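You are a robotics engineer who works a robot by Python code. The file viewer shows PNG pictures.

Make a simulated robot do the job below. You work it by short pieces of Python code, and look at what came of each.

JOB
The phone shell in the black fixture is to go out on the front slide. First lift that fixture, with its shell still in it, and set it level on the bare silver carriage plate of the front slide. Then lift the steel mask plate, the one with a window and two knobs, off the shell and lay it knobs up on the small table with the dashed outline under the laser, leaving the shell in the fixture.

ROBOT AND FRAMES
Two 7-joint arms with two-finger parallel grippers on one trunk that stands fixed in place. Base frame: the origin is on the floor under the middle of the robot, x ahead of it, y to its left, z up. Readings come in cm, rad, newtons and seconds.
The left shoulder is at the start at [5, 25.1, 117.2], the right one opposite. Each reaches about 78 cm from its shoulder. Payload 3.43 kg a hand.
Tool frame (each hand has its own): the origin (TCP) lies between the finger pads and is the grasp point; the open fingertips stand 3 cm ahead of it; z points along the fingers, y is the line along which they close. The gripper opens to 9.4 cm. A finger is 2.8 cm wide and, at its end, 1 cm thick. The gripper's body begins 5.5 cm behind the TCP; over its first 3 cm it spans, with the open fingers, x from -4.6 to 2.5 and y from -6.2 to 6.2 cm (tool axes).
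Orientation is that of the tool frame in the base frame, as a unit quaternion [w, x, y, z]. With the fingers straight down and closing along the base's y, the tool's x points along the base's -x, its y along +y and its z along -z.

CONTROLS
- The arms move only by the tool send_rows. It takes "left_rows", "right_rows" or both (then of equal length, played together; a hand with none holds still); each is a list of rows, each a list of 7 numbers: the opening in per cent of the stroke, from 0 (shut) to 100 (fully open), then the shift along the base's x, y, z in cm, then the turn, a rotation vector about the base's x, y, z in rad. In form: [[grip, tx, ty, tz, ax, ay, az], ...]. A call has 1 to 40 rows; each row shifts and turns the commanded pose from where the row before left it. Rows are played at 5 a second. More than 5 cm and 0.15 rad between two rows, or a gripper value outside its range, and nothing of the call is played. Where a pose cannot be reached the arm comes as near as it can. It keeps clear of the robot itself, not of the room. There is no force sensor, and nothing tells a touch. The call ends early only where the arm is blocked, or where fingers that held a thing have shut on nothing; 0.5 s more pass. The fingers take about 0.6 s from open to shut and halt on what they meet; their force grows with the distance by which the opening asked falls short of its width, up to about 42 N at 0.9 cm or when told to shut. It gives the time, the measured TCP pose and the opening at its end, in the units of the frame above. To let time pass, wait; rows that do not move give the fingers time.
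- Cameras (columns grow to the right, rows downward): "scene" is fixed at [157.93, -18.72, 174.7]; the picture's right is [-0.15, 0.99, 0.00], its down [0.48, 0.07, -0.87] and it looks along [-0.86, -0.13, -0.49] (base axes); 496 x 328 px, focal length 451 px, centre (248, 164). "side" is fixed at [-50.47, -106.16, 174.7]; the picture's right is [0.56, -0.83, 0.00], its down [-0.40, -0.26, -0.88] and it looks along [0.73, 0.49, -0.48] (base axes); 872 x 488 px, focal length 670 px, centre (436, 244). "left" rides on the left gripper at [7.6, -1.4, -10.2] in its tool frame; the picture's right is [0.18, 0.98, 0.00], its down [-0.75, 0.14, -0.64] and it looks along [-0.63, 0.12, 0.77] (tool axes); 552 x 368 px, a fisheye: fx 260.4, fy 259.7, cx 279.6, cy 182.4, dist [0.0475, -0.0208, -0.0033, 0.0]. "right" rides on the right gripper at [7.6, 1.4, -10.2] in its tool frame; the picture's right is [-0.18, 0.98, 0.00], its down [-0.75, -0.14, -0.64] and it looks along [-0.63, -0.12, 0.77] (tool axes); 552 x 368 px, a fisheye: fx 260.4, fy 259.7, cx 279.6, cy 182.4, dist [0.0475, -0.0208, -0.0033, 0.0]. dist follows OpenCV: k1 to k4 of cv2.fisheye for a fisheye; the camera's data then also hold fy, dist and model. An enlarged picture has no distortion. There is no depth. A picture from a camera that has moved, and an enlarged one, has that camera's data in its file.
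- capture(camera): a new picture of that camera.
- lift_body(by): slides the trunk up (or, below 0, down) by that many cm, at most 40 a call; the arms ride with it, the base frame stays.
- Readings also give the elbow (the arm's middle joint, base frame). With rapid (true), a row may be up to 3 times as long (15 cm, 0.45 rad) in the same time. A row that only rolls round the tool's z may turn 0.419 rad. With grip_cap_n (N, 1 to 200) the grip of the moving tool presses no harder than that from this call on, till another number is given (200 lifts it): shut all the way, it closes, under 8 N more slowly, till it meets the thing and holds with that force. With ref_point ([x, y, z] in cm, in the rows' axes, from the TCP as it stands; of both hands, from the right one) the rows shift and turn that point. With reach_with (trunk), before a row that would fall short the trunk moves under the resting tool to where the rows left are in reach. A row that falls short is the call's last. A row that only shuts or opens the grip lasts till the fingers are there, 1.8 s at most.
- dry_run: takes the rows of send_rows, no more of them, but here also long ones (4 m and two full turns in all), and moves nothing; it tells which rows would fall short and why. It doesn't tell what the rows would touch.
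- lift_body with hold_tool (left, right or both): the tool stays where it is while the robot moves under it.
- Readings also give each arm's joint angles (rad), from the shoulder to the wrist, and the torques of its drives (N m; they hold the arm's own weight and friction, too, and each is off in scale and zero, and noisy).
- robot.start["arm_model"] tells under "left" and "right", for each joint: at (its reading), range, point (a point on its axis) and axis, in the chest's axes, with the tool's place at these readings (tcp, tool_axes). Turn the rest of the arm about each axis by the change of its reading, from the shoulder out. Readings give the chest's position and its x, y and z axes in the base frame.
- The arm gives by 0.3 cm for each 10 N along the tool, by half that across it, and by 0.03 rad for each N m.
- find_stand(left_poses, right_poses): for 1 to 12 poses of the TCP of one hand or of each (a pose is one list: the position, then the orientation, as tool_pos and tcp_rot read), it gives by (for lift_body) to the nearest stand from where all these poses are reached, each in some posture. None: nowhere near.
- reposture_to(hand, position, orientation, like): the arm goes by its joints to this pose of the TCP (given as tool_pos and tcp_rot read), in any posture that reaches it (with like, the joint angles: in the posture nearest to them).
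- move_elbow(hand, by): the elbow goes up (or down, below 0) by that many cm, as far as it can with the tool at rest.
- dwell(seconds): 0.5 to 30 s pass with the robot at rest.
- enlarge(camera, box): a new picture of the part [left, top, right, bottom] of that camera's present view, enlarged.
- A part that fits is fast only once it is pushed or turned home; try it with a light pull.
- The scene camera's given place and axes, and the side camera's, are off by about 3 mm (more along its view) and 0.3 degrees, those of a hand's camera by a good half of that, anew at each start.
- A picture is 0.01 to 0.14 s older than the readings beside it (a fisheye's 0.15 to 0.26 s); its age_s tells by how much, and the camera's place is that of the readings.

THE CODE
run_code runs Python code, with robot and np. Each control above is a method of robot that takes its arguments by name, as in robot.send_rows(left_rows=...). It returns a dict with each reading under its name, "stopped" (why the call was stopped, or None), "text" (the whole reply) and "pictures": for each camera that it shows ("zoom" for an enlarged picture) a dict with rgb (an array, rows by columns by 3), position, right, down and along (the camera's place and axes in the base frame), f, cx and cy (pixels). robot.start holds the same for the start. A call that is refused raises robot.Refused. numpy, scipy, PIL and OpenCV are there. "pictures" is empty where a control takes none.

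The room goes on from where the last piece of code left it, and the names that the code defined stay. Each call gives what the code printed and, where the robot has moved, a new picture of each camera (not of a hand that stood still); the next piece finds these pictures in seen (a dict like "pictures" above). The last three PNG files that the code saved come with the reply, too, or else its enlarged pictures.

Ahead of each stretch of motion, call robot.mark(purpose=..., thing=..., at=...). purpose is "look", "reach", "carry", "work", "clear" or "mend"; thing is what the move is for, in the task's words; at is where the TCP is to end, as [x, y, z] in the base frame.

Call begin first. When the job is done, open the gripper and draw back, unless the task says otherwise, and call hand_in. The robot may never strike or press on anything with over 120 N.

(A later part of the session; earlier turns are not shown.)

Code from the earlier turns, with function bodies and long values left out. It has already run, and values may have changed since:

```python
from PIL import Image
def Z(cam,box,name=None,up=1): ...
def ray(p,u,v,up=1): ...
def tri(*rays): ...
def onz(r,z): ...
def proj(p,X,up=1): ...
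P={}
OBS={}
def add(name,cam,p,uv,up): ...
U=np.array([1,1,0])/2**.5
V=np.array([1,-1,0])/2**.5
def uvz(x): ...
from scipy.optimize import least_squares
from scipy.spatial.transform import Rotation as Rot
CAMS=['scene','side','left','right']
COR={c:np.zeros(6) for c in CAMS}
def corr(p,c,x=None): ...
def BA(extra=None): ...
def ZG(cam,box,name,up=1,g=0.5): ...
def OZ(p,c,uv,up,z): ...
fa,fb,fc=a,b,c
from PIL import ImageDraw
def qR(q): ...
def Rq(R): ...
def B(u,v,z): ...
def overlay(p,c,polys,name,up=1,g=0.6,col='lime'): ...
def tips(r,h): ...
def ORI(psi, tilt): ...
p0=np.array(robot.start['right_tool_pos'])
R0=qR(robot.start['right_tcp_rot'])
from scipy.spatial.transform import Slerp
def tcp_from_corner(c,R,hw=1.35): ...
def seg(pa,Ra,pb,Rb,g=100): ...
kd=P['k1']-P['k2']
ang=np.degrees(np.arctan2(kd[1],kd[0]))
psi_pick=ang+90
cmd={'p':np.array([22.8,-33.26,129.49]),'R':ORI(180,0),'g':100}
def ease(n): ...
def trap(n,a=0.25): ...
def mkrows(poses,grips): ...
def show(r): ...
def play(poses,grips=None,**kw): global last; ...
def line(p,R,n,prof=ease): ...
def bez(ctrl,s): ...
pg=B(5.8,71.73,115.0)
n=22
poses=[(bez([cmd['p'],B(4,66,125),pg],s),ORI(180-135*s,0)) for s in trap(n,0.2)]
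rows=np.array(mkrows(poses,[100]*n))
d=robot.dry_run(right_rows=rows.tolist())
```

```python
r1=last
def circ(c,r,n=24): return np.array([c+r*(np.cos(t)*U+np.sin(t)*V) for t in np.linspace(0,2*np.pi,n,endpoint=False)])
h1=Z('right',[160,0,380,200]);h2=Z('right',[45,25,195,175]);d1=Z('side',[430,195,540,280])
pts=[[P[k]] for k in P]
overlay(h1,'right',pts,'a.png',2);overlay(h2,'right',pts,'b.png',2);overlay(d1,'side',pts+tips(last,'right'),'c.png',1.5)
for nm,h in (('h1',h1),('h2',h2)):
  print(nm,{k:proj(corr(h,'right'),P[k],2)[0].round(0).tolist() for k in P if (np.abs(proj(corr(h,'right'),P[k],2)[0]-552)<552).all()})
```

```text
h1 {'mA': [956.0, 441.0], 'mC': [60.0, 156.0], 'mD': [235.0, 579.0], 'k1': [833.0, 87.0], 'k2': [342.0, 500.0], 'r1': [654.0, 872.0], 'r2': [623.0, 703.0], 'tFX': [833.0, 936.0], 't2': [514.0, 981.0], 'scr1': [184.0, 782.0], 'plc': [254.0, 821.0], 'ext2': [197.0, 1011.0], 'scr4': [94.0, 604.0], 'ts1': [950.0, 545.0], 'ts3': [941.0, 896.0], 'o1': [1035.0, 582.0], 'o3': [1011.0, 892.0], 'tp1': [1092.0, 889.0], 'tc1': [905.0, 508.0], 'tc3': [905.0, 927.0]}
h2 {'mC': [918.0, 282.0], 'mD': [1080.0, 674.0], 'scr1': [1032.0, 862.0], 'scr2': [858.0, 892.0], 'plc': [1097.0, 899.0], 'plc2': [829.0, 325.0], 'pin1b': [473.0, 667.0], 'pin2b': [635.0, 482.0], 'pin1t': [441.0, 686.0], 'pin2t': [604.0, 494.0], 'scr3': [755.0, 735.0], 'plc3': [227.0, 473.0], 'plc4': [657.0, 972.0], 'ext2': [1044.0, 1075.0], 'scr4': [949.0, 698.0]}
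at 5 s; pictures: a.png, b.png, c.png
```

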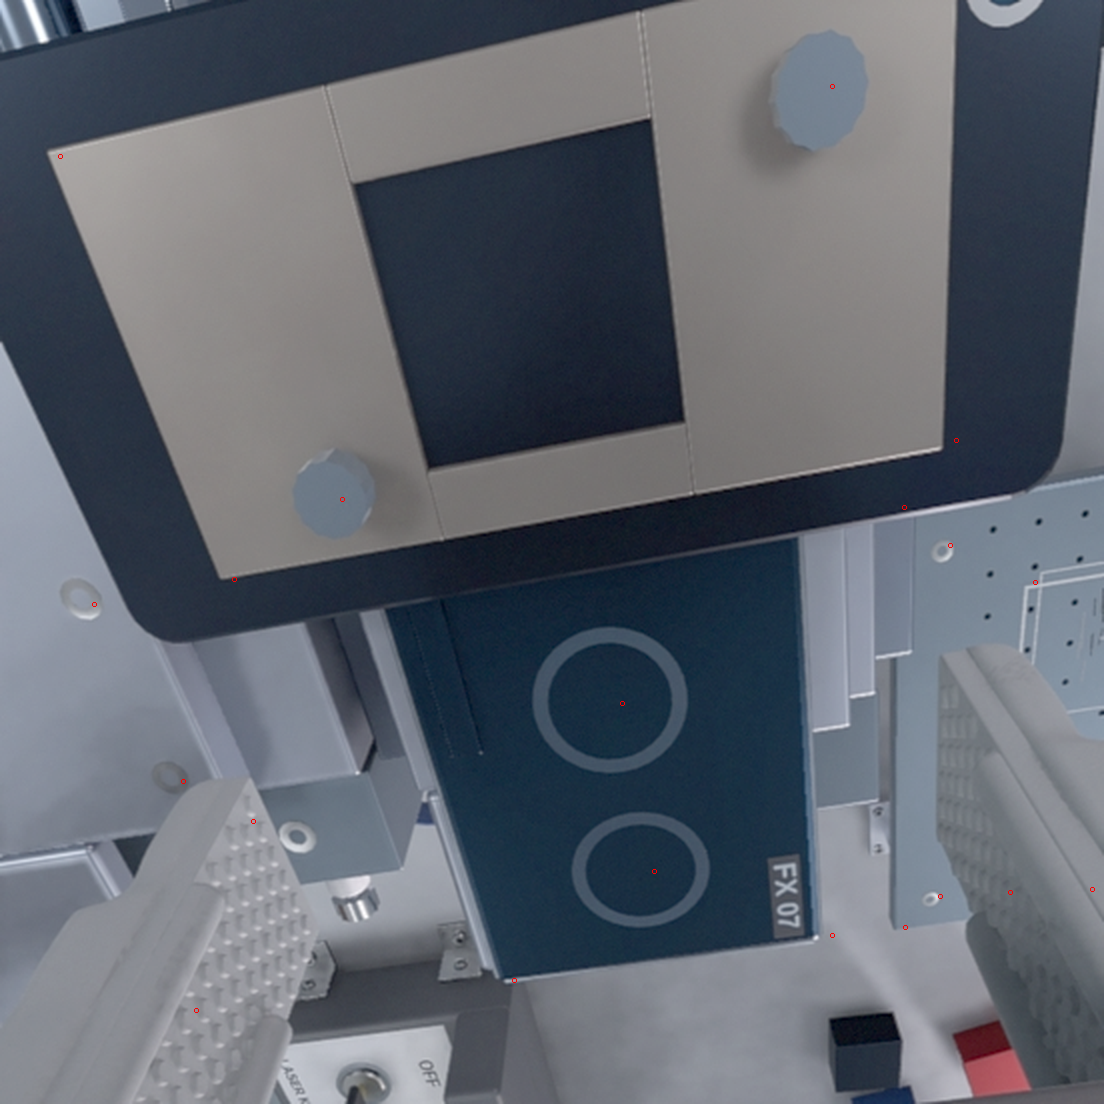

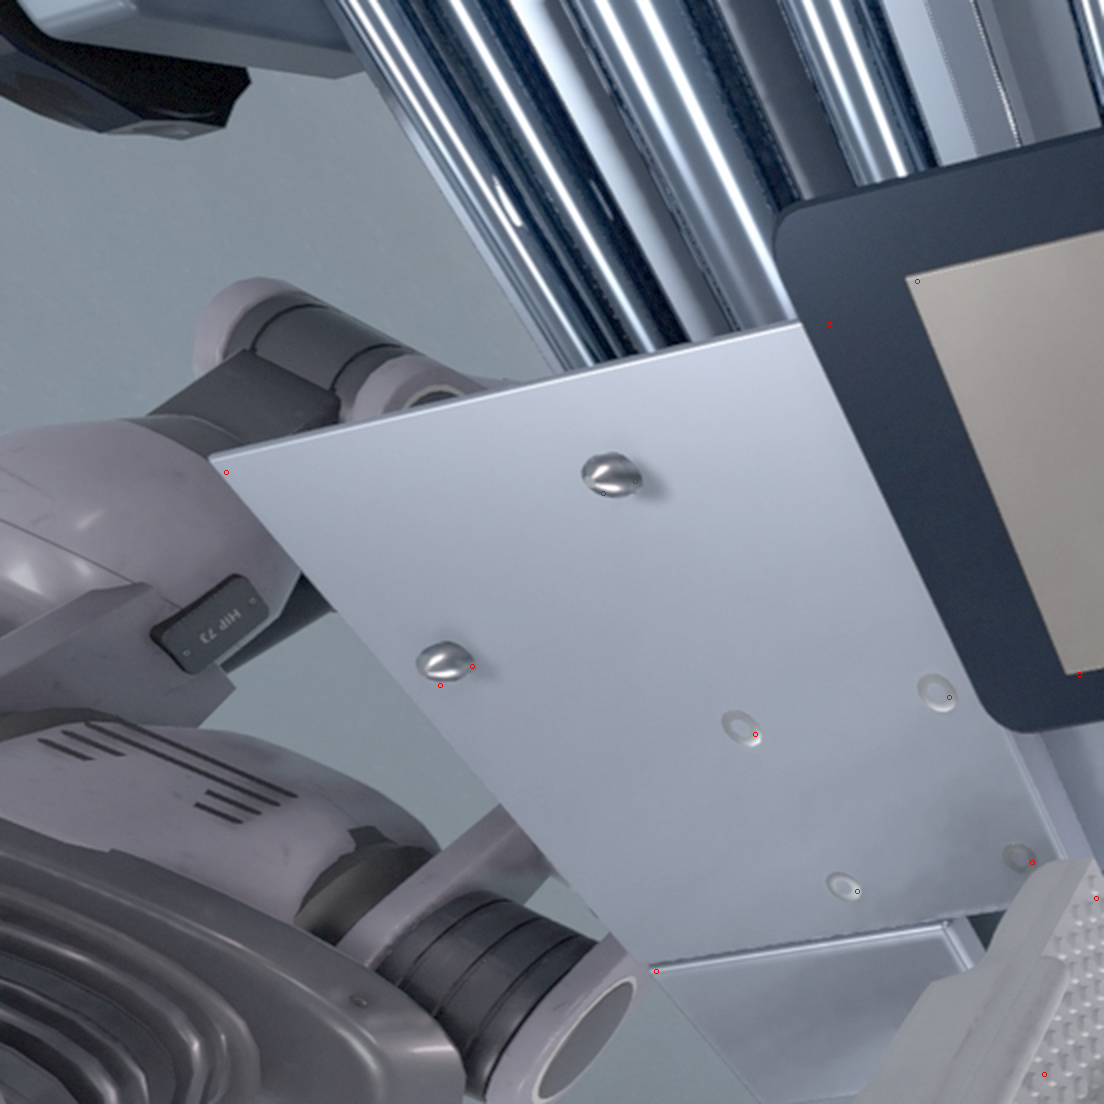

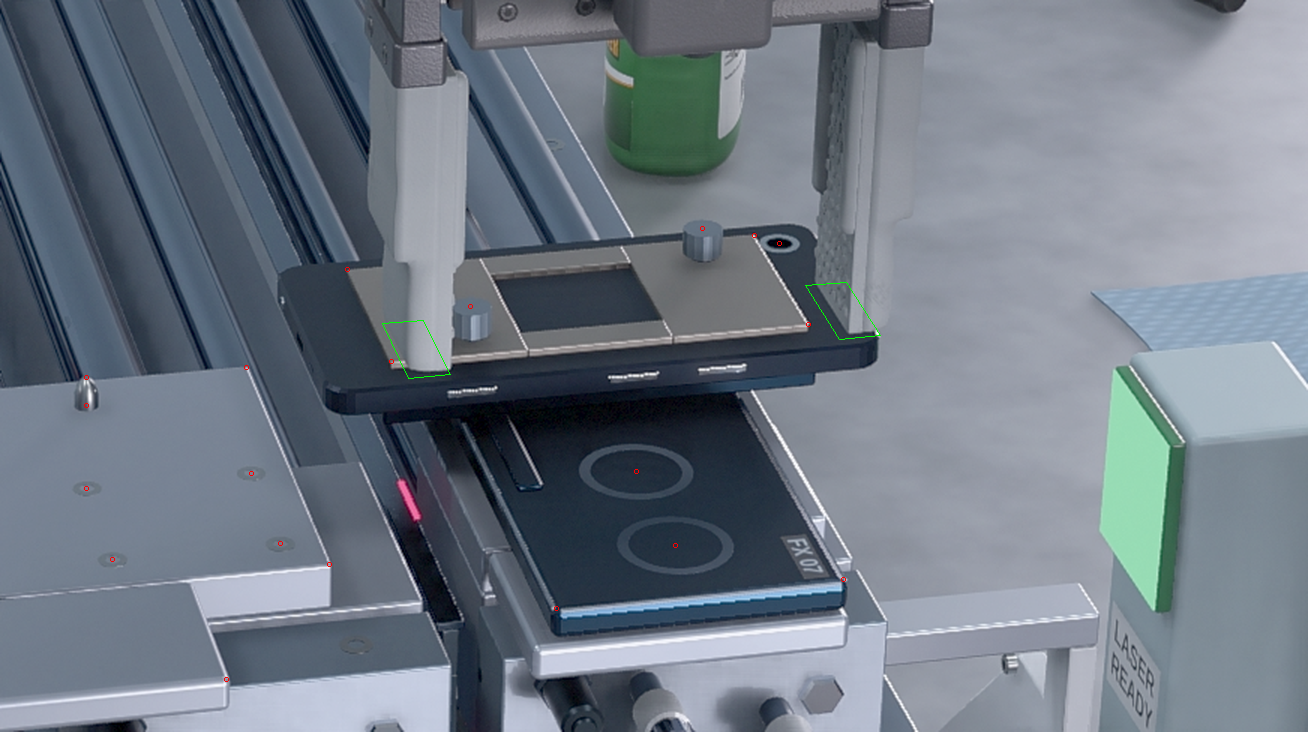

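```python
for k,uv in {'mA':(942,448),'mC':(49,151),'mD':(221,579),'k1':(821,90),'k2':(330,497),'r1':(641,871),'r2':(610,702),'scr1':(170,777),'scr4':(81,599),'ts1':(942,551),'ts3':(931,899),'o1':(1026,588)}.items(): add(k,'right',h1,uv,2)
for k,uv in {'mC':(906,277),'mD':(1067,674),'scr1':(1019,857),'scr2':(844,886),'scr3':(741,728),'scr4':(937,693),'plc3':(211,460)}.items(): add(k,'right',h2,uv,2)
VCOR={}
def vkey(p): return tuple(np.round(p['position'],2))
_corr0=corr
def corr(p,c,x=None,y=None):
    q=_corr0(p,c,x)
    if c in('left','right'):
        y=VCOR.get(vkey(p)) if y is None else y
        if y is not None: q=_corr0(q,c,y)
    return q
def BA():
    names=[k for k in OBS if len(OBS[k])>1]
    for k in names:
        if k not in P: P[k]=tri(*[ray(corr(p,c),*uv,up) for c,p,uv,up in OBS[k]])[0]
    views=sorted({vkey(p) for k in names for c,p,uv,up in OBS[k] if c in('left','right')})
    o=24+6*len(views)
    groups={}
    for j,k in enumerate(names):
        for c,p,uv,up in OBS[k]: groups.setdefault((id(p),up),[c,p,up,[],[]]);g=groups[(id(p),up)];g[3].append(j);g[4].append(uv)
    def res(x):
        r=[]
        for i,c in enumerate(CAMS):
            s=1 if i<2 else 0.55
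            r+=list(x[6*i:6*i+3]/(np.array([.25,.25,.4])*s))+list(x[6*i+3:6*i+6]/(np.radians(.25)*s))
        for i in range(len(views)): r+=list(x[24+6*i:27+6*i]/0.05)+list(x[27+6*i:30+6*i]/0.0015)
        X=x[o:].reshape(-1,3)
        for c,p,up,js,uvs in groups.values():
            i=CAMS.index(c);y=None
            if i>1: m=views.index(vkey(p));y=x[24+6*m:30+6*m]
            e=((proj(corr(p,c,x[6*i:6*i+6],y),X[js],up)-uvs)/1.5).ravel()
            r+=list(np.sign(e)*np.sqrt(2*(np.sqrt(1+e*e)-1)))
        return np.array(r)
    x0=np.concatenate([COR[c] for c in CAMS]+[VCOR.get(v,np.zeros(6)) for v in views]+[P[k] for k in names])
    s=least_squares(res,x0)
    for i,c in enumerate(CAMS): COR[c]=s.x[6*i:6*i+6];print(c,COR[c][:3],np.degrees(COR[c][3:]))
    for i,v in enumerate(views): VCOR[v]=s.x[24+6*i:30+6*i];print(np.array(v),VCOR[v][:3],np.degrees(VCOR[v][3:]))
    for j,k in enumerate(names): P[k]=s.x[o+3*j:o+3+3*j]
    print('rms',np.sqrt(np.mean(s.fun[o:]**2)),np.abs(s.fun).max())
BA()
for k in ['mA','mB','mC','mD','k1','k2','r1','r2','pin1b','pin2b','pin1t','pin2t','scr1','scr2','scr3','scr4','plc','plc2','plc3','plc4','ext1','ext2','cross']: print(k,P[k],uvz(P[k]))
zp=np.mean([P[k][2] for k in('scr1','scr2','scr3','scr4')]);zf=P['r1'][2]
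print('pins',OZ(h2,'right',(450,659),2,zp+0.12),OZ(h2,'right',(617,474),2,zp+0.12))
for uv in [(390,610),(505,978),(800,540),(815,935)]: print(OZ(h1,'right',uv,2,zf))
for uv in [(360,612),(424,792),(845,530),(849,727)]: print(OZ(h1,'right',uv,2,zp))
for uv in [(300,624),(800,535)]: print(OZ(h1,'right',uv,2,P['mA'][2]-0.2))
h3=Z('right',[62,48,126,112])
overlay(h3,'right',[circ(P['pin1b'],.28),circ(P['pin2b'],.28),[P['pin1t']],[P['pin2t']]],'a.png',2)
```

```text
scene [-0.13  0.09  0.15] [-0.24  0.13  0.22]
side [-0.23 -0.01 -0.05] [-0.03 -0.15 -0.02]
left [ 0.06 -0.07 -0.07] [-0.07  0.07  0.06]
right [0.04 0.1  0.03] [ 0.06  0.08 -0.2 ]
[ 15.15 -31.81 139.7 ] [-0.    0.01  0.  ] [ 0.02 -0.08  0.07]
[ 26.45  -1.71 140.55] [ 0.01 -0.01 -0.  ] [-0.03  0.03  0.02]
[ 61.05 -42.17 125.2 ] [ 0.01 -0.   -0.  ] [ 0.    0.12 -0.14]
rms 0.4621628167432137 2.761080068204172
mA [ 60.74 -47.94 109.73] [  9.05  76.85 109.73]
mB [ 64.3  -44.42 109.74] [ 14.05  76.88 109.74]
mC [ 56.95 -37.03 109.76] [ 14.09  66.45 109.76]
mD [ 53.4  -40.54 109.76] [  9.09  66.43 109.76]
k1 [ 62.46 -43.97 110.56] [ 13.07  75.25 110.56]
k2 [ 55.65 -41.41 110.56] [ 10.06  68.63 110.56]
r1 [ 51.94 -49.34 108.18] [  1.84  71.62 108.18]
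r2 [ 54.5  -46.79 108.18] [  5.45  71.62 108.18]
pin1b [ 46.11 -31.07 107.4 ] [ 10.63  54.58 107.4 ]
pin2b [ 51.13 -33.15 107.39] [ 12.72  59.6  107.39]
pin1t [ 46.09 -31.12 108.21] [ 10.58  54.59 108.21]
pin2t [ 51.11 -33.17 108.19] [ 12.69  59.59 108.19]
scr1 [ 48.04 -40.91 107.41] [  5.04  62.9  107.41]
scr2 [ 45.22 -38.07 107.41] [  5.05  58.9  107.41]
scr3 [ 47.68 -35.59 107.41] [  8.55  58.88 107.41]
scr4 [ 50.51 -38.44 107.4 ] [  8.54  62.89 107.4 ]
plc [ 47.93 -42.38 107.36] [  3.93  63.86 107.36]
plc2 [ 55.07 -35.27 107.33] [ 14.    63.88 107.33]
plc3 [ 47.48 -27.63 107.35] [ 14.04  53.11 107.35]
plc4 [ 40.34 -34.79 107.35] [  3.93  53.12 107.35]
ext1 [ 37.16 -38.06 107.35] [ -0.64  53.18 107.35]
ext2 [ 42.3  -43.25 107.32] [ -0.67  60.5  107.32]
cross [ 59.47 -67.72  84.82] [-5.83 89.94 84.82]
pins [ 10.66  54.57 107.53] [ 12.73  59.62 107.53]
[  7.69  68.31 108.18]
[ -0.38  68.31 108.18]
[  7.64  75.06 108.18]
[ -0.34  74.93 108.18]
[  7.5   67.57 107.41]
[  3.89  67.65 107.41]
[  7.42  75.9  107.41]
[  3.85  75.87 107.41]
[  8.16  67.24 109.53]
[  8.16  74.91 109.53]
at 5 s; pictures: a.png
```

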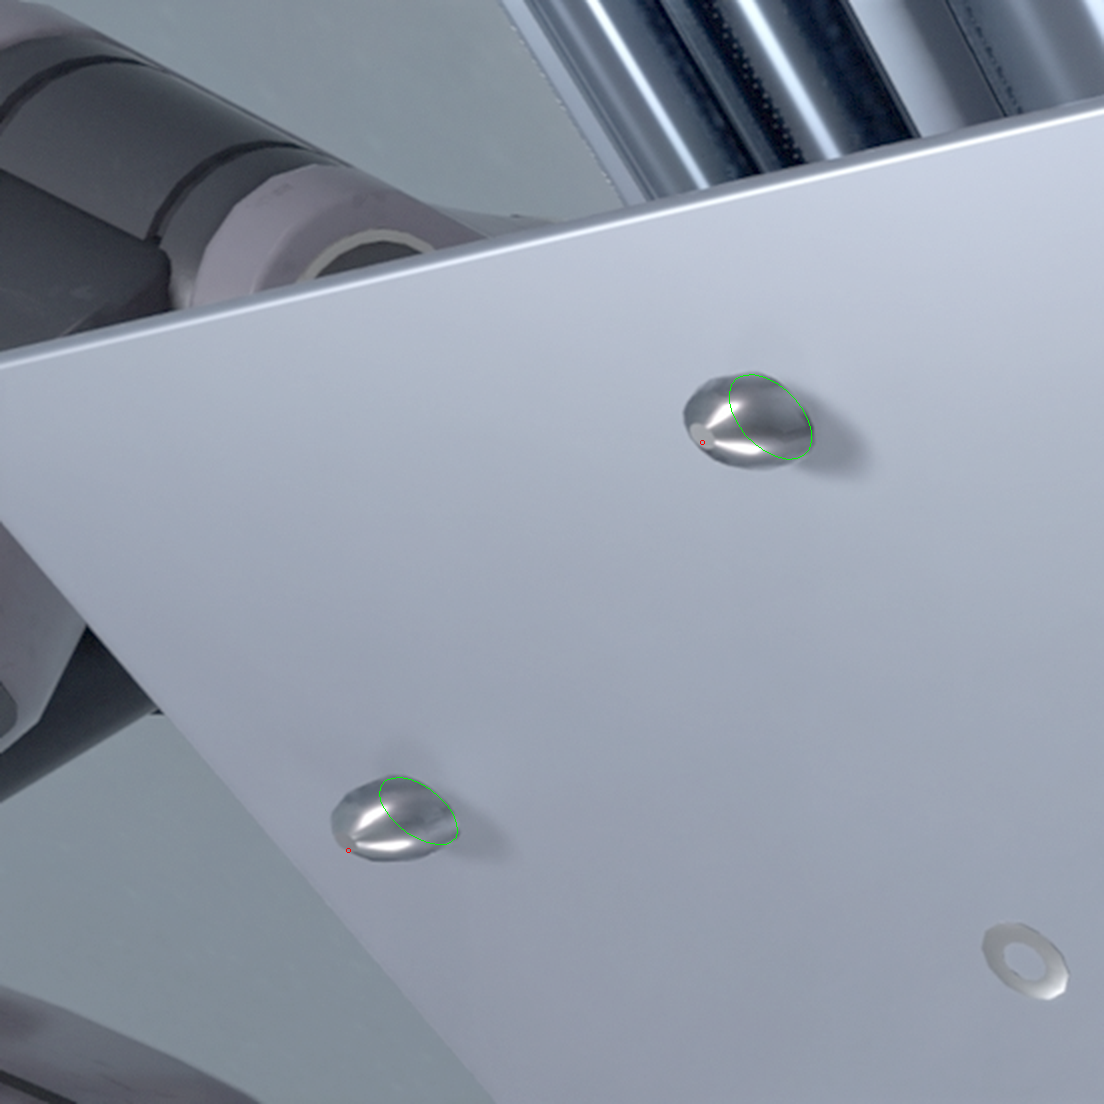

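```python
robot.mark(purpose='reach',thing='black fixture',at=B(6.1,71.68,110.62).tolist())
n=7
r=play(line(B(6.1,71.68,110.62),ORI(44.9,0),n),list(100-12*ease(n)))
h1=Z('right',[130,0,420,230]);d1=Z('side',[440,215,520,275]);s1=Z('scene',[176,160,256,213])
pts=[[P[k]] for k in P]
overlay(h1,'right',pts+tips(last,'right'),'a.png',2);overlay(s1,'scene',pts+tips(last,'right'),'b.png',2);overlay(d1,'side',pts+tips(last,'right'),'c.png',1.5)
```

```text
stopped None t 6.6 pos [ 54.88 -46.47 110.57] uvz [  5.95  71.67 110.57] err [-0.15 -0.01 -0.05] roterr deg [ 0.11  0.04 -0.23] w 8.19
 q [-0.976, 2.531, 0.527, 0.766, -0.766, 1.517, -0.909] tau [10.06, 3.47, 3.12, -3.1, 0.02, 0.03, -0.06] elbow [26.82, -41.33, 129.86] chest [0.01, -0.02, 117.21]
at 7 s; pictures: scene, right, side, a.png, b.png, c.png
```

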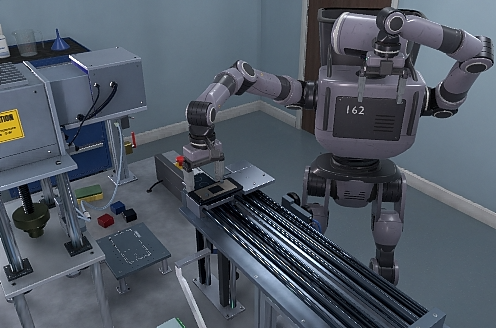

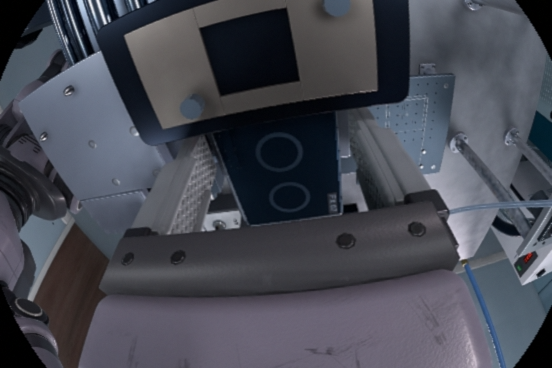

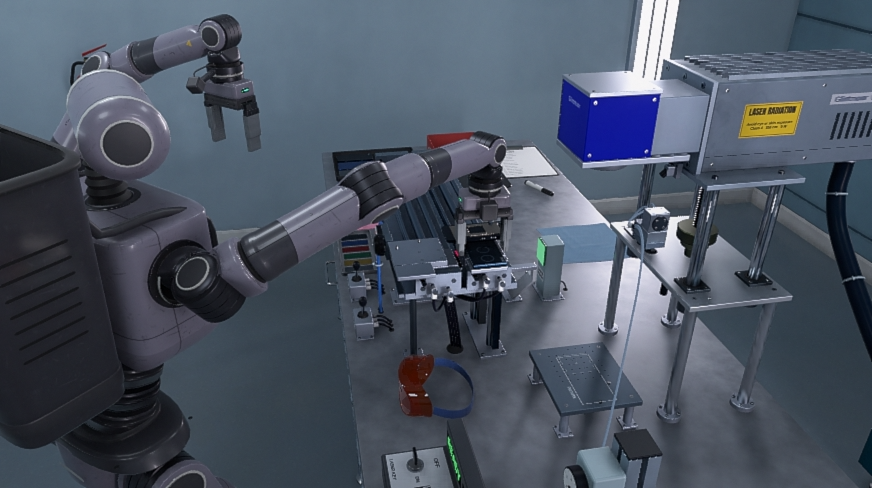

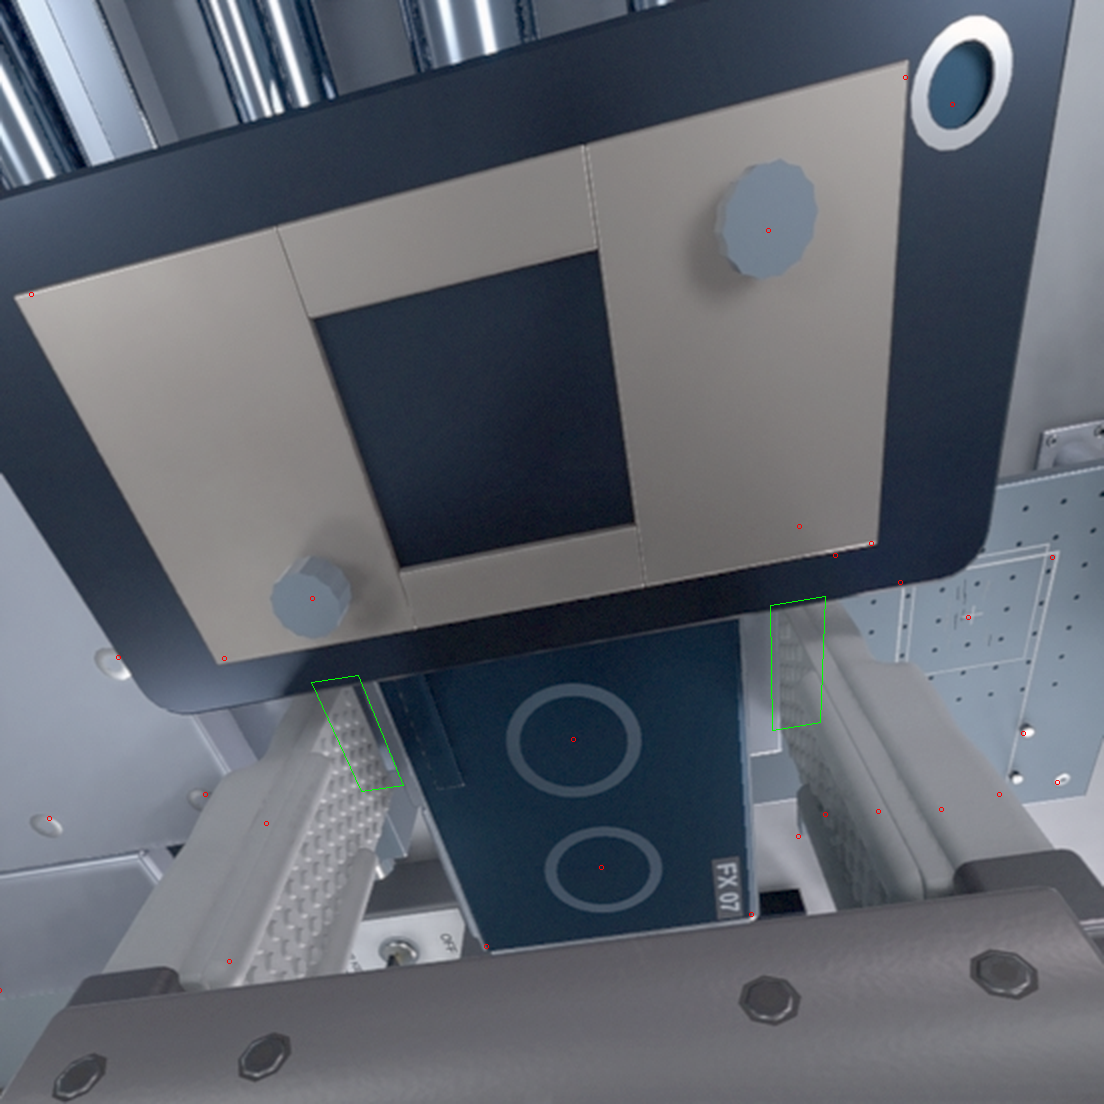

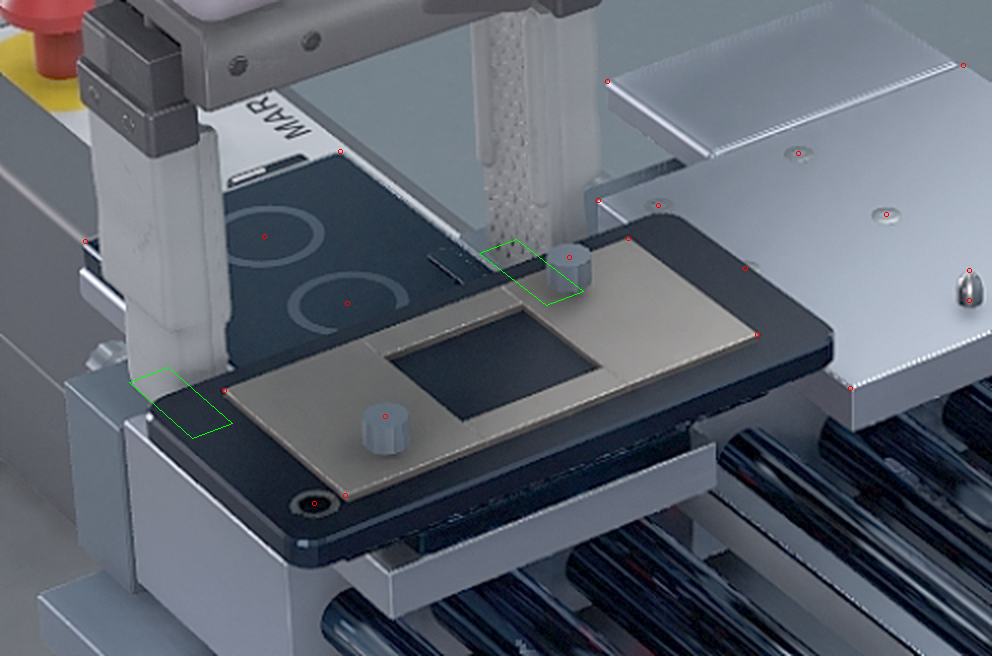

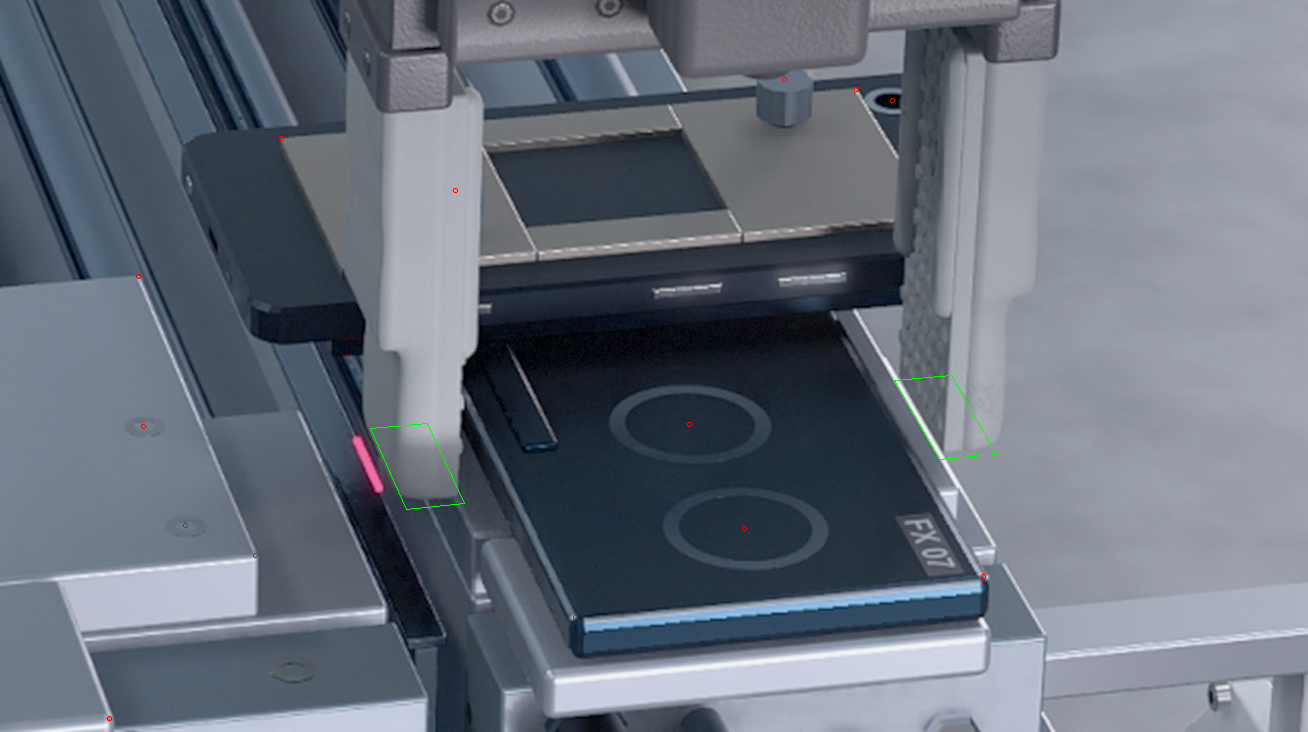

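```python
hG=h1
for k,uv in {'mA':(877,543),'mB':(908,61),'mC':(15,296),'mD':(219,663),'k1':(768,219),'k2':(307,601),'r1':(604,870),'r2':(574,742),'scr2':(47,825),'cross':(976,617),'cam':(962,83),'ts4':(1063,780)}.items(): add(k,'right',hG,uv,2)
BA()
for k in ['mA','mB','mC','mD','k1','k2','r1','r2','pin1b','pin2b','scr1','scr2','scr3','scr4','cross']: print(k,P[k],uvz(P[k]))
```

```text
scene [-0.05  0.09  0.27] [-0.21  0.09  0.23]
side [-0.2  -0.01  0.06] [-0.   -0.15 -0.05]
left [ 0.02 -0.07 -0.14] [-0.08  0.09  0.02]
right [0.07 0.11 0.09] [ 0.03  0.   -0.11]
[ 15.15 -31.81 139.7 ] [ 0.    0.02 -0.01] [-0.   -0.07  0.05]
[ 26.45  -1.71 140.55] [ 0.   -0.01 -0.01] [-0.03  0.03  0.01]
[ 61.05 -42.17 125.2 ] [-0.02  0.03 -0.09] [ 0.02  0.2  -0.23]
[ 61.48 -42.08 120.93] [ 0.02 -0.04  0.1 ] [-0.   -0.13  0.14]
rms 0.4934561774017643 2.6817416630630473
mA [ 60.73 -47.94 109.83] [  9.04  76.84 109.83]
mB [ 64.28 -44.41 109.82] [ 14.05  76.85 109.82]
mC [ 56.93 -37.05 109.85] [ 14.06  66.45 109.85]
mD [ 53.4  -40.56 109.85] [  9.08  66.44 109.85]
k1 [ 62.44 -43.97 110.65] [ 13.07  75.24 110.65]
k2 [ 55.65 -41.43 110.65] [ 10.05  68.64 110.65]
r1 [ 51.95 -49.35 108.27] [  1.84  71.63 108.27]
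r2 [ 54.5  -46.8  108.27] [  5.45  71.63 108.27]
pin1b [ 46.11 -31.11 107.49] [ 10.61  54.6  107.49]
pin2b [ 51.14 -33.17 107.48] [ 12.7   59.62 107.48]
scr1 [ 48.04 -40.93 107.5 ] [  5.03  62.91 107.5 ]
scr2 [ 45.22 -38.1  107.5 ] [  5.03  58.92 107.5 ]
scr3 [ 47.69 -35.61 107.5 ] [  8.54  58.9  107.5 ]
scr4 [ 50.51 -38.46 107.49] [  8.52  62.91 107.49]
cross [ 59.48 -67.73  84.98] [-5.83 89.95 84.98]
at 7 s; pictures: none, as the robot has not moved
```

```python
q=cmd['p']+[0,0,0.06]
r=play([(q,cmd['R'])]*3,[78,0,0])
rG=last
h1=Z('right',[130,0,420,230]);d1=Z('side',[440,215,520,275])
pts=[[P[k]] for k in P]
overlay(h1,'right',pts+tips(last,'right'),'a.png',2);overlay(d1,'side',pts+tips(last,'right'),'c.png',1.5)
```

```text
stopped None t 8.0 pos [ 54.87 -46.45 110.58] uvz [  5.95  71.64 110.58] err [-0.15 -0.04 -0.1 ] roterr deg [0.21 0.09 0.28] w 6.95
 q [-0.976, 2.529, 0.527, 0.766, -0.766, 1.518, -0.918] tau [10.13, 2.93, 3.07, -2.86, -0.08, -0.2, 0.06] elbow [26.82, -41.33, 129.86] chest [0.01, -0.01, 117.21]
at 8 s; pictures: scene, right, side, a.png, c.png
```

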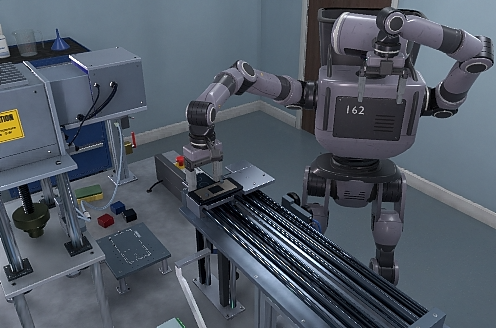

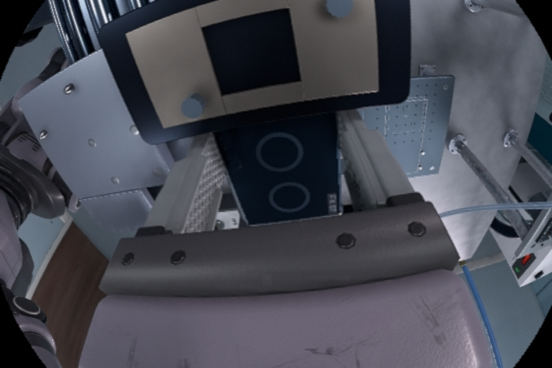

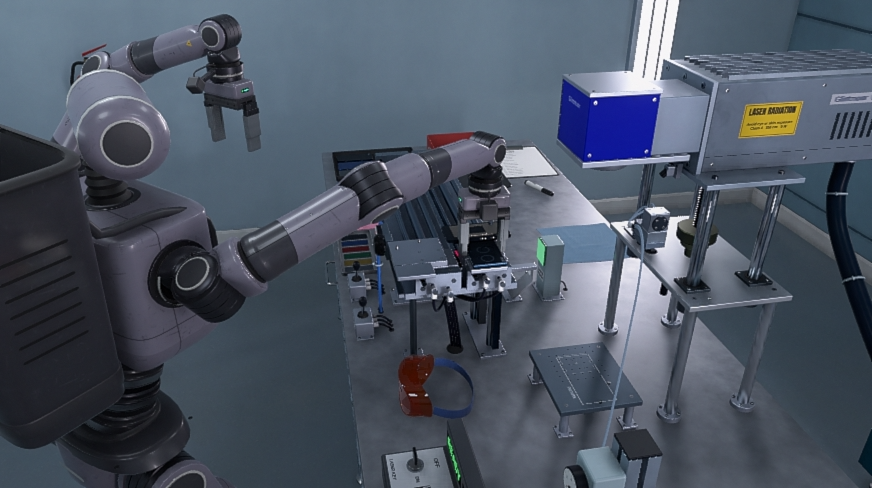

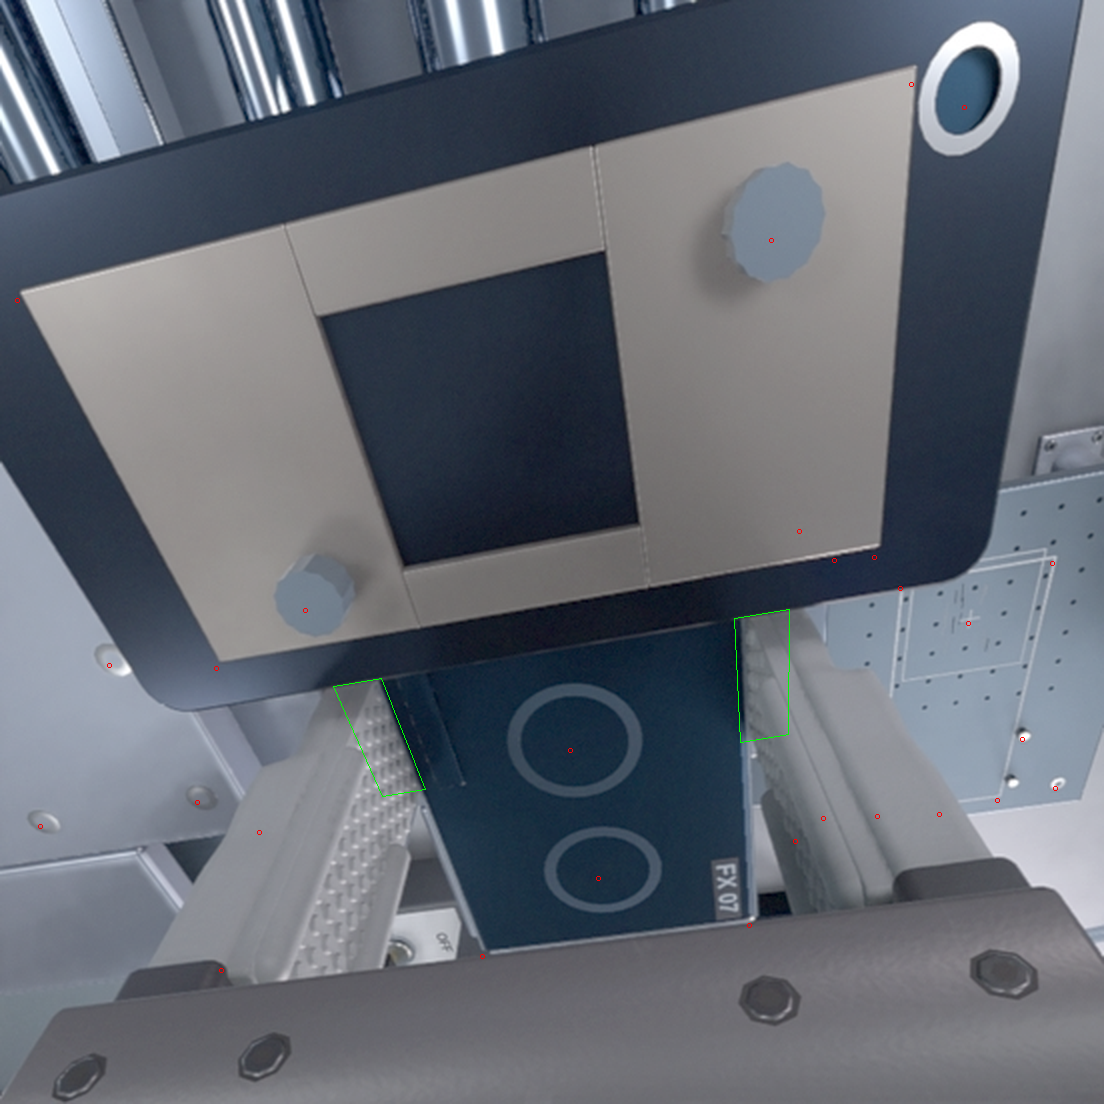

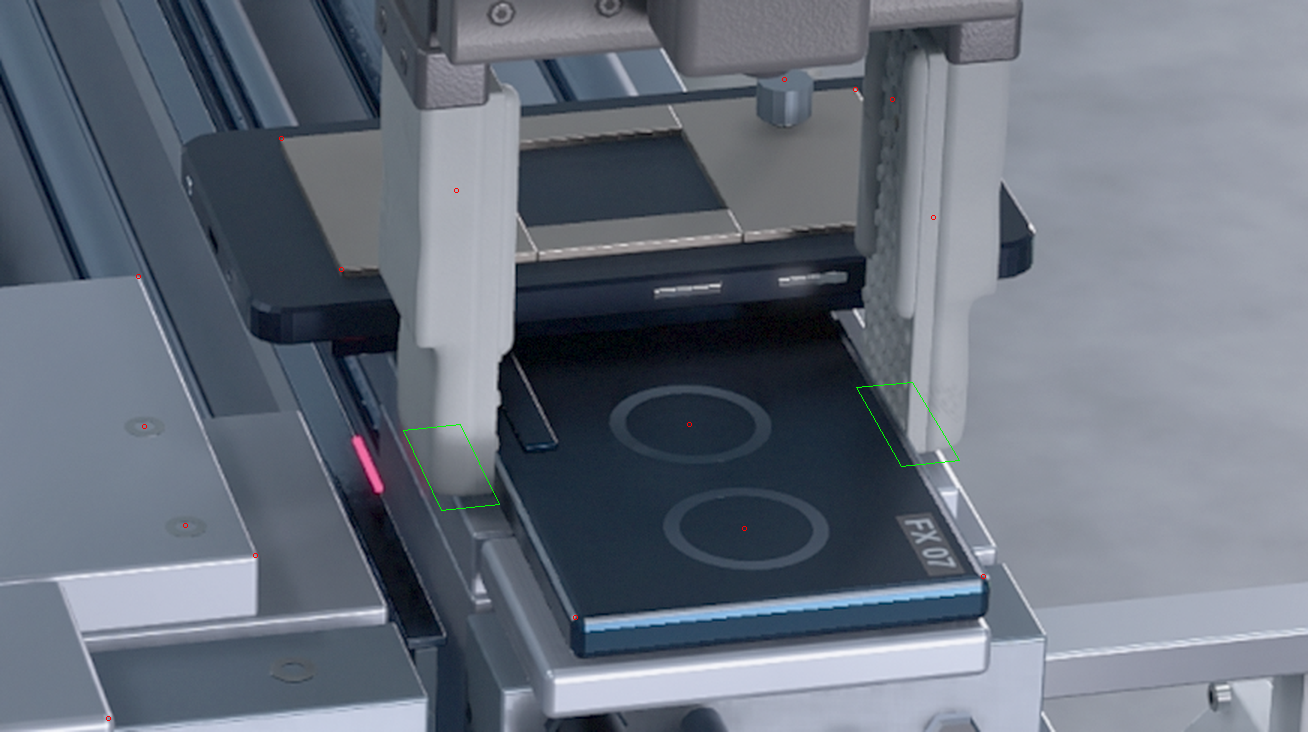

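```python
hG2=h1;cmdG=dict(cmd)
robot.mark(purpose='carry',thing='black fixture with its shell',at=(cmd['p']-14.53*V).tolist())
r=play(line(cmd['p']+[0,0,2.6],cmd['R'],7))
h1=Z('right',[130,0,420,230]);d1=Z('side',[440,215,520,275]);s1=Z('scene',[176,160,256,213])
pts=[[P[k]+[0,0,2.6]] for k in ['mA','mB','mC','mD','k1','k2','r1','r2','tFX','t2']]
overlay(h1,'right',pts,'a.png',2);overlay(s1,'scene',pts,'b.png',2);overlay(d1,'side',pts,'c.png',1.5)
```

```text
stopped None t 9.8 pos [ 54.97 -46.28 113.43] uvz [  6.14  71.59 113.43] err [ 0.04 -0.09  0.15] roterr deg [0.17 0.19 0.28] w 6.95
 q [-0.96, 2.559, 0.532, 0.693, -0.756, 1.59, -0.942] tau [10.08, 2.82, 2.76, -3.02, 0.0, 0.02, -0.01] elbow [27.03, -40.56, 130.44] chest [0.0, -0.01, 117.22]
at 10 s; pictures: scene, right, side, a.png, b.png, c.png
```

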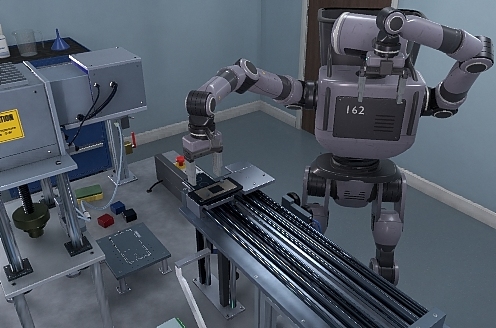

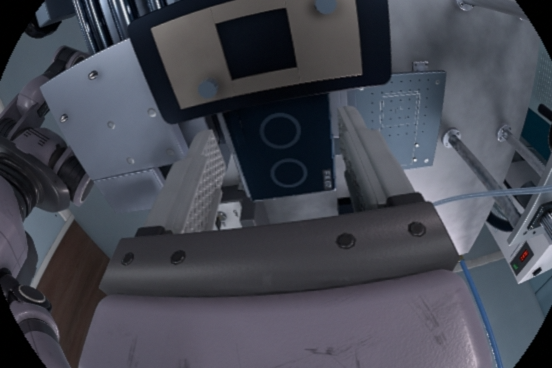

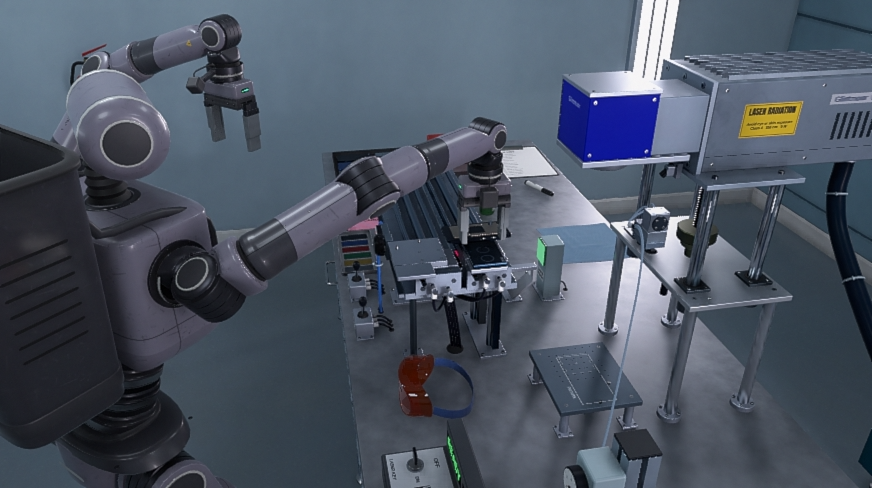

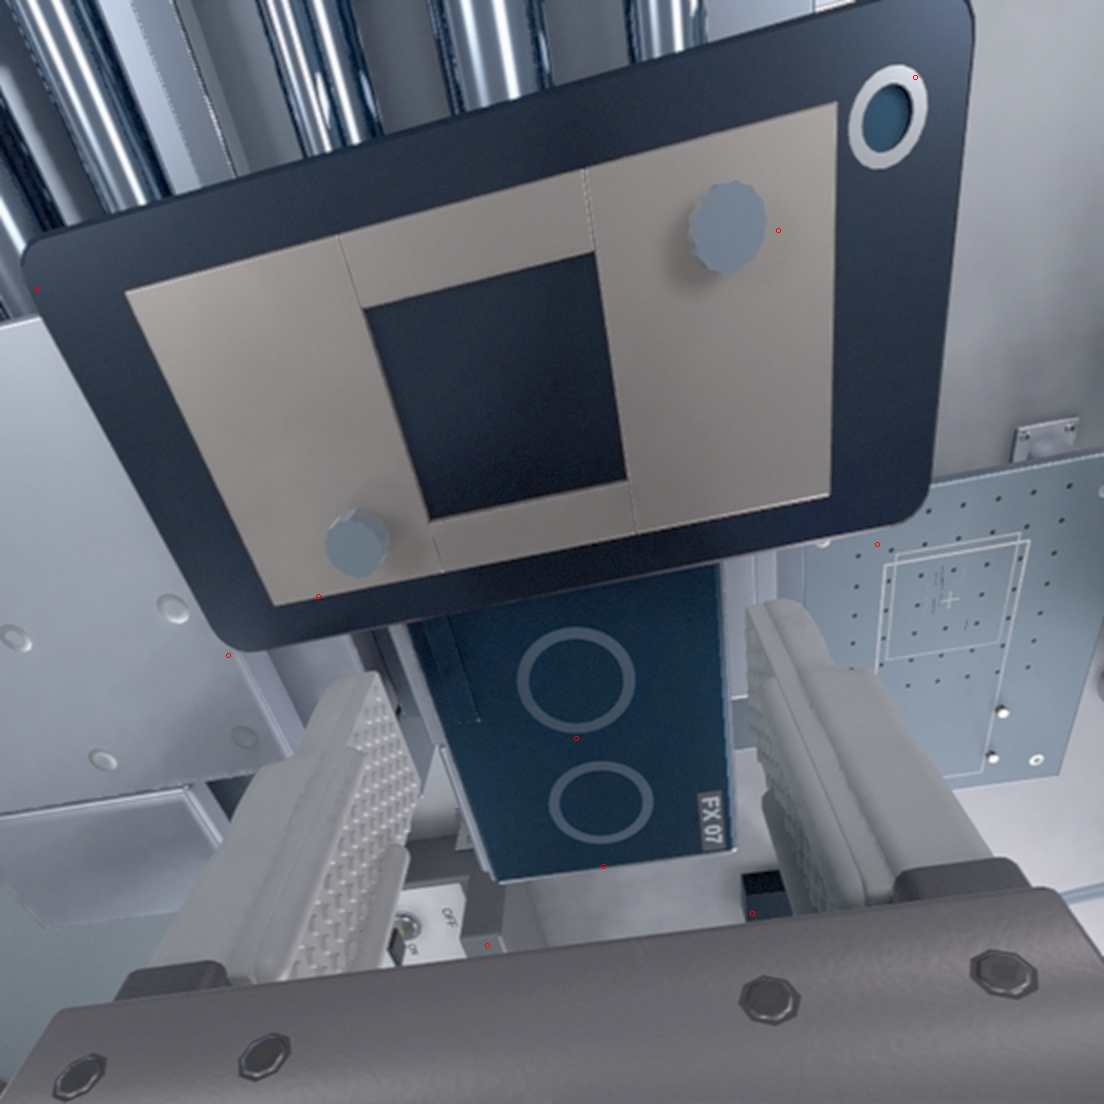

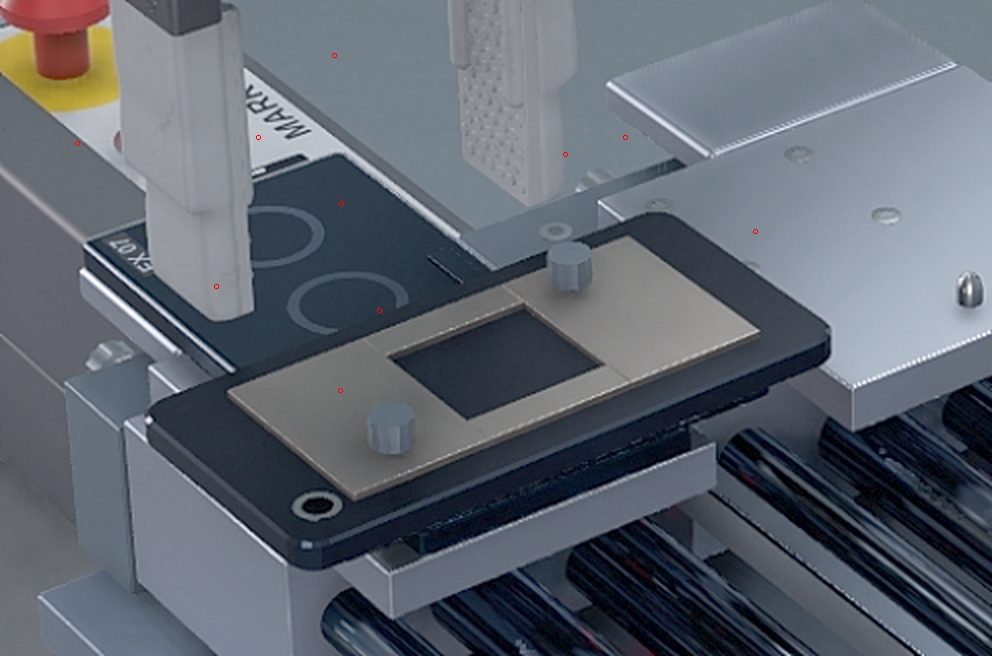

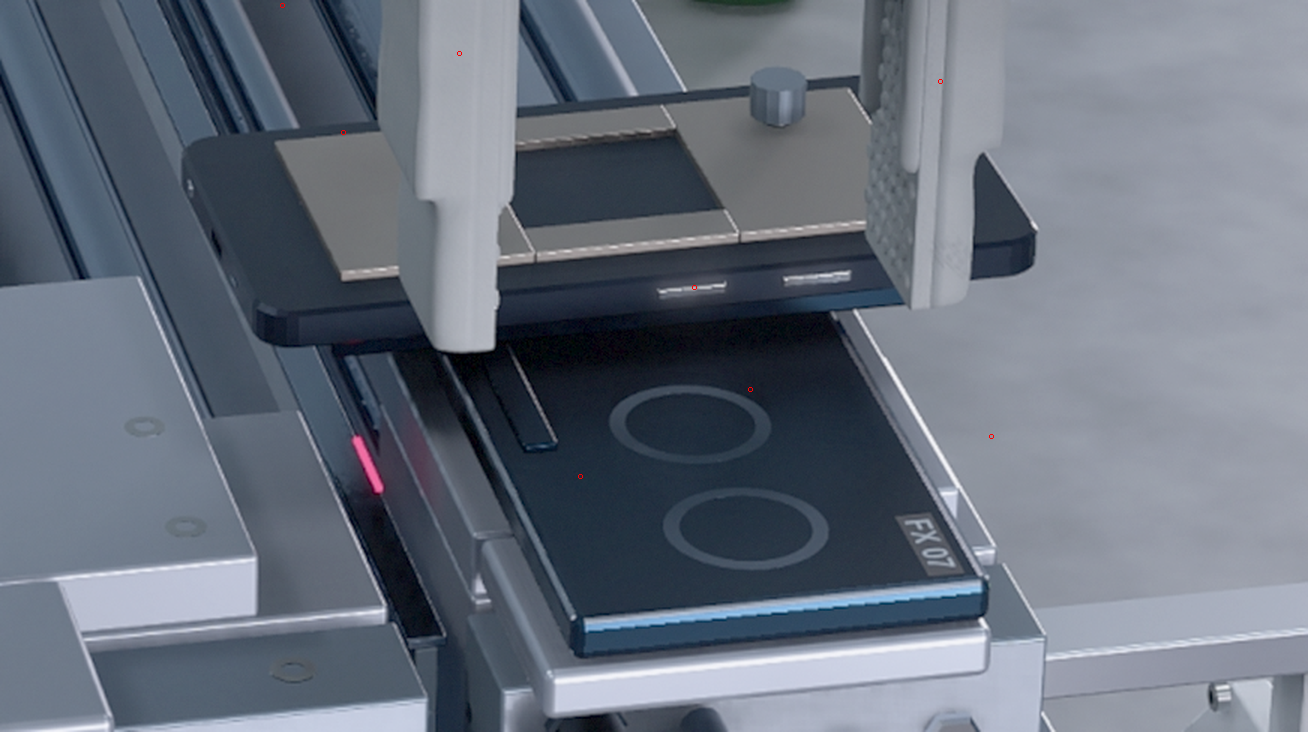

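```python
print(rG['text']);print('-----');print(last['text']);print('-----')
c=robot.capture(camera='right');print(c['text']);print(c.keys())
h2=Z('right',[170,90,400,260]);d2=Z('side',[440,200,520,275])
overlay(h2,'right',tips(last,'right'),'a.png',2);overlay(d2,'side',tips(last,'right'),'c.png',1.5)
```

```text
time_s: 8.0
left_tool_pos: [34.11, -0.39, 130.3]
left_tcp_rot: [0.0, -0.001, 1.0, -0.001]
left_width: 9.4
left_joint angles: [2.395, 0.07, -1.555, 1.22, -0.794, 1.885, -1.854]
left_joint torques: [8.76, 3.5, 3.86, -3.32, -0.03, 0.08, 0.0]
left_elbow: [25.23, 24.89, 139.11]
right_tool_pos: [54.87, -46.45, 110.58]
right_tcp_rot: [-0.002, 0.923, 0.384, 0.0]
right_width: 6.95
right_joint angles: [-0.976, 2.529, 0.527, 0.766, -0.766, 1.518, -0.918]
right_joint torques: [10.13, 2.93, 3.07, -2.86, -0.08, -0.2, 0.06]
right_elbow: [26.82, -41.33, 129.86]
right joints allow a turn about the tool's z of: [3.84, -2.094]
trunk travel left (down, up): [-38.7, 4.5]
chest position: [0.01, -0.01, 117.21]
chest axes: [[1.0, 0.0, 0.0], [0.0, 1.0, -0.0001], [0.0, 0.0001, 1.0]]
-----
time_s: 9.8
left_tool_pos: [34.09, -0.39, 130.29]
left_tcp_rot: [0.0, -0.001, 1.0, -0.001]
left_width: 9.4
left_joint angles: [2.395, 0.07, -1.555, 1.22, -0.794, 1.885, -1.854]
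left_joint torques: [8.53, 3.81, 3.86, -3.52, -0.05, 0.12, 0.0]
left_elbow: [25.23, 24.89, 139.11]
right_tool_pos: [54.97, -46.28, 113.43]
right_tcp_rot: [-0.002, 0.923, 0.384, 0.001]
right_width: 6.95
right_joint angles: [-0.96, 2.559, 0.532, 0.693, -0.756, 1.59, -0.942]
right_joint torques: [10.08, 2.82, 2.76, -3.02, 0.0, 0.02, -0.01]
right_elbow: [27.03, -40.56, 130.44]
right joints allow a turn about the tool's z of: [3.84, -2.094]
trunk travel left (down, up): [-38.7, 4.5]
chest position: [0.0, -0.01, 117.22]
chest axes: [[1.0, 0.0, 0.0002], [0.0, 1.0, -0.0001], [-0.0002, 0.0001, 1.0]]
-----
taken
dict_keys(['stopped', 'text', 'taken', 'pictures'])
at 11 s; pictures: a.png, c.png
```

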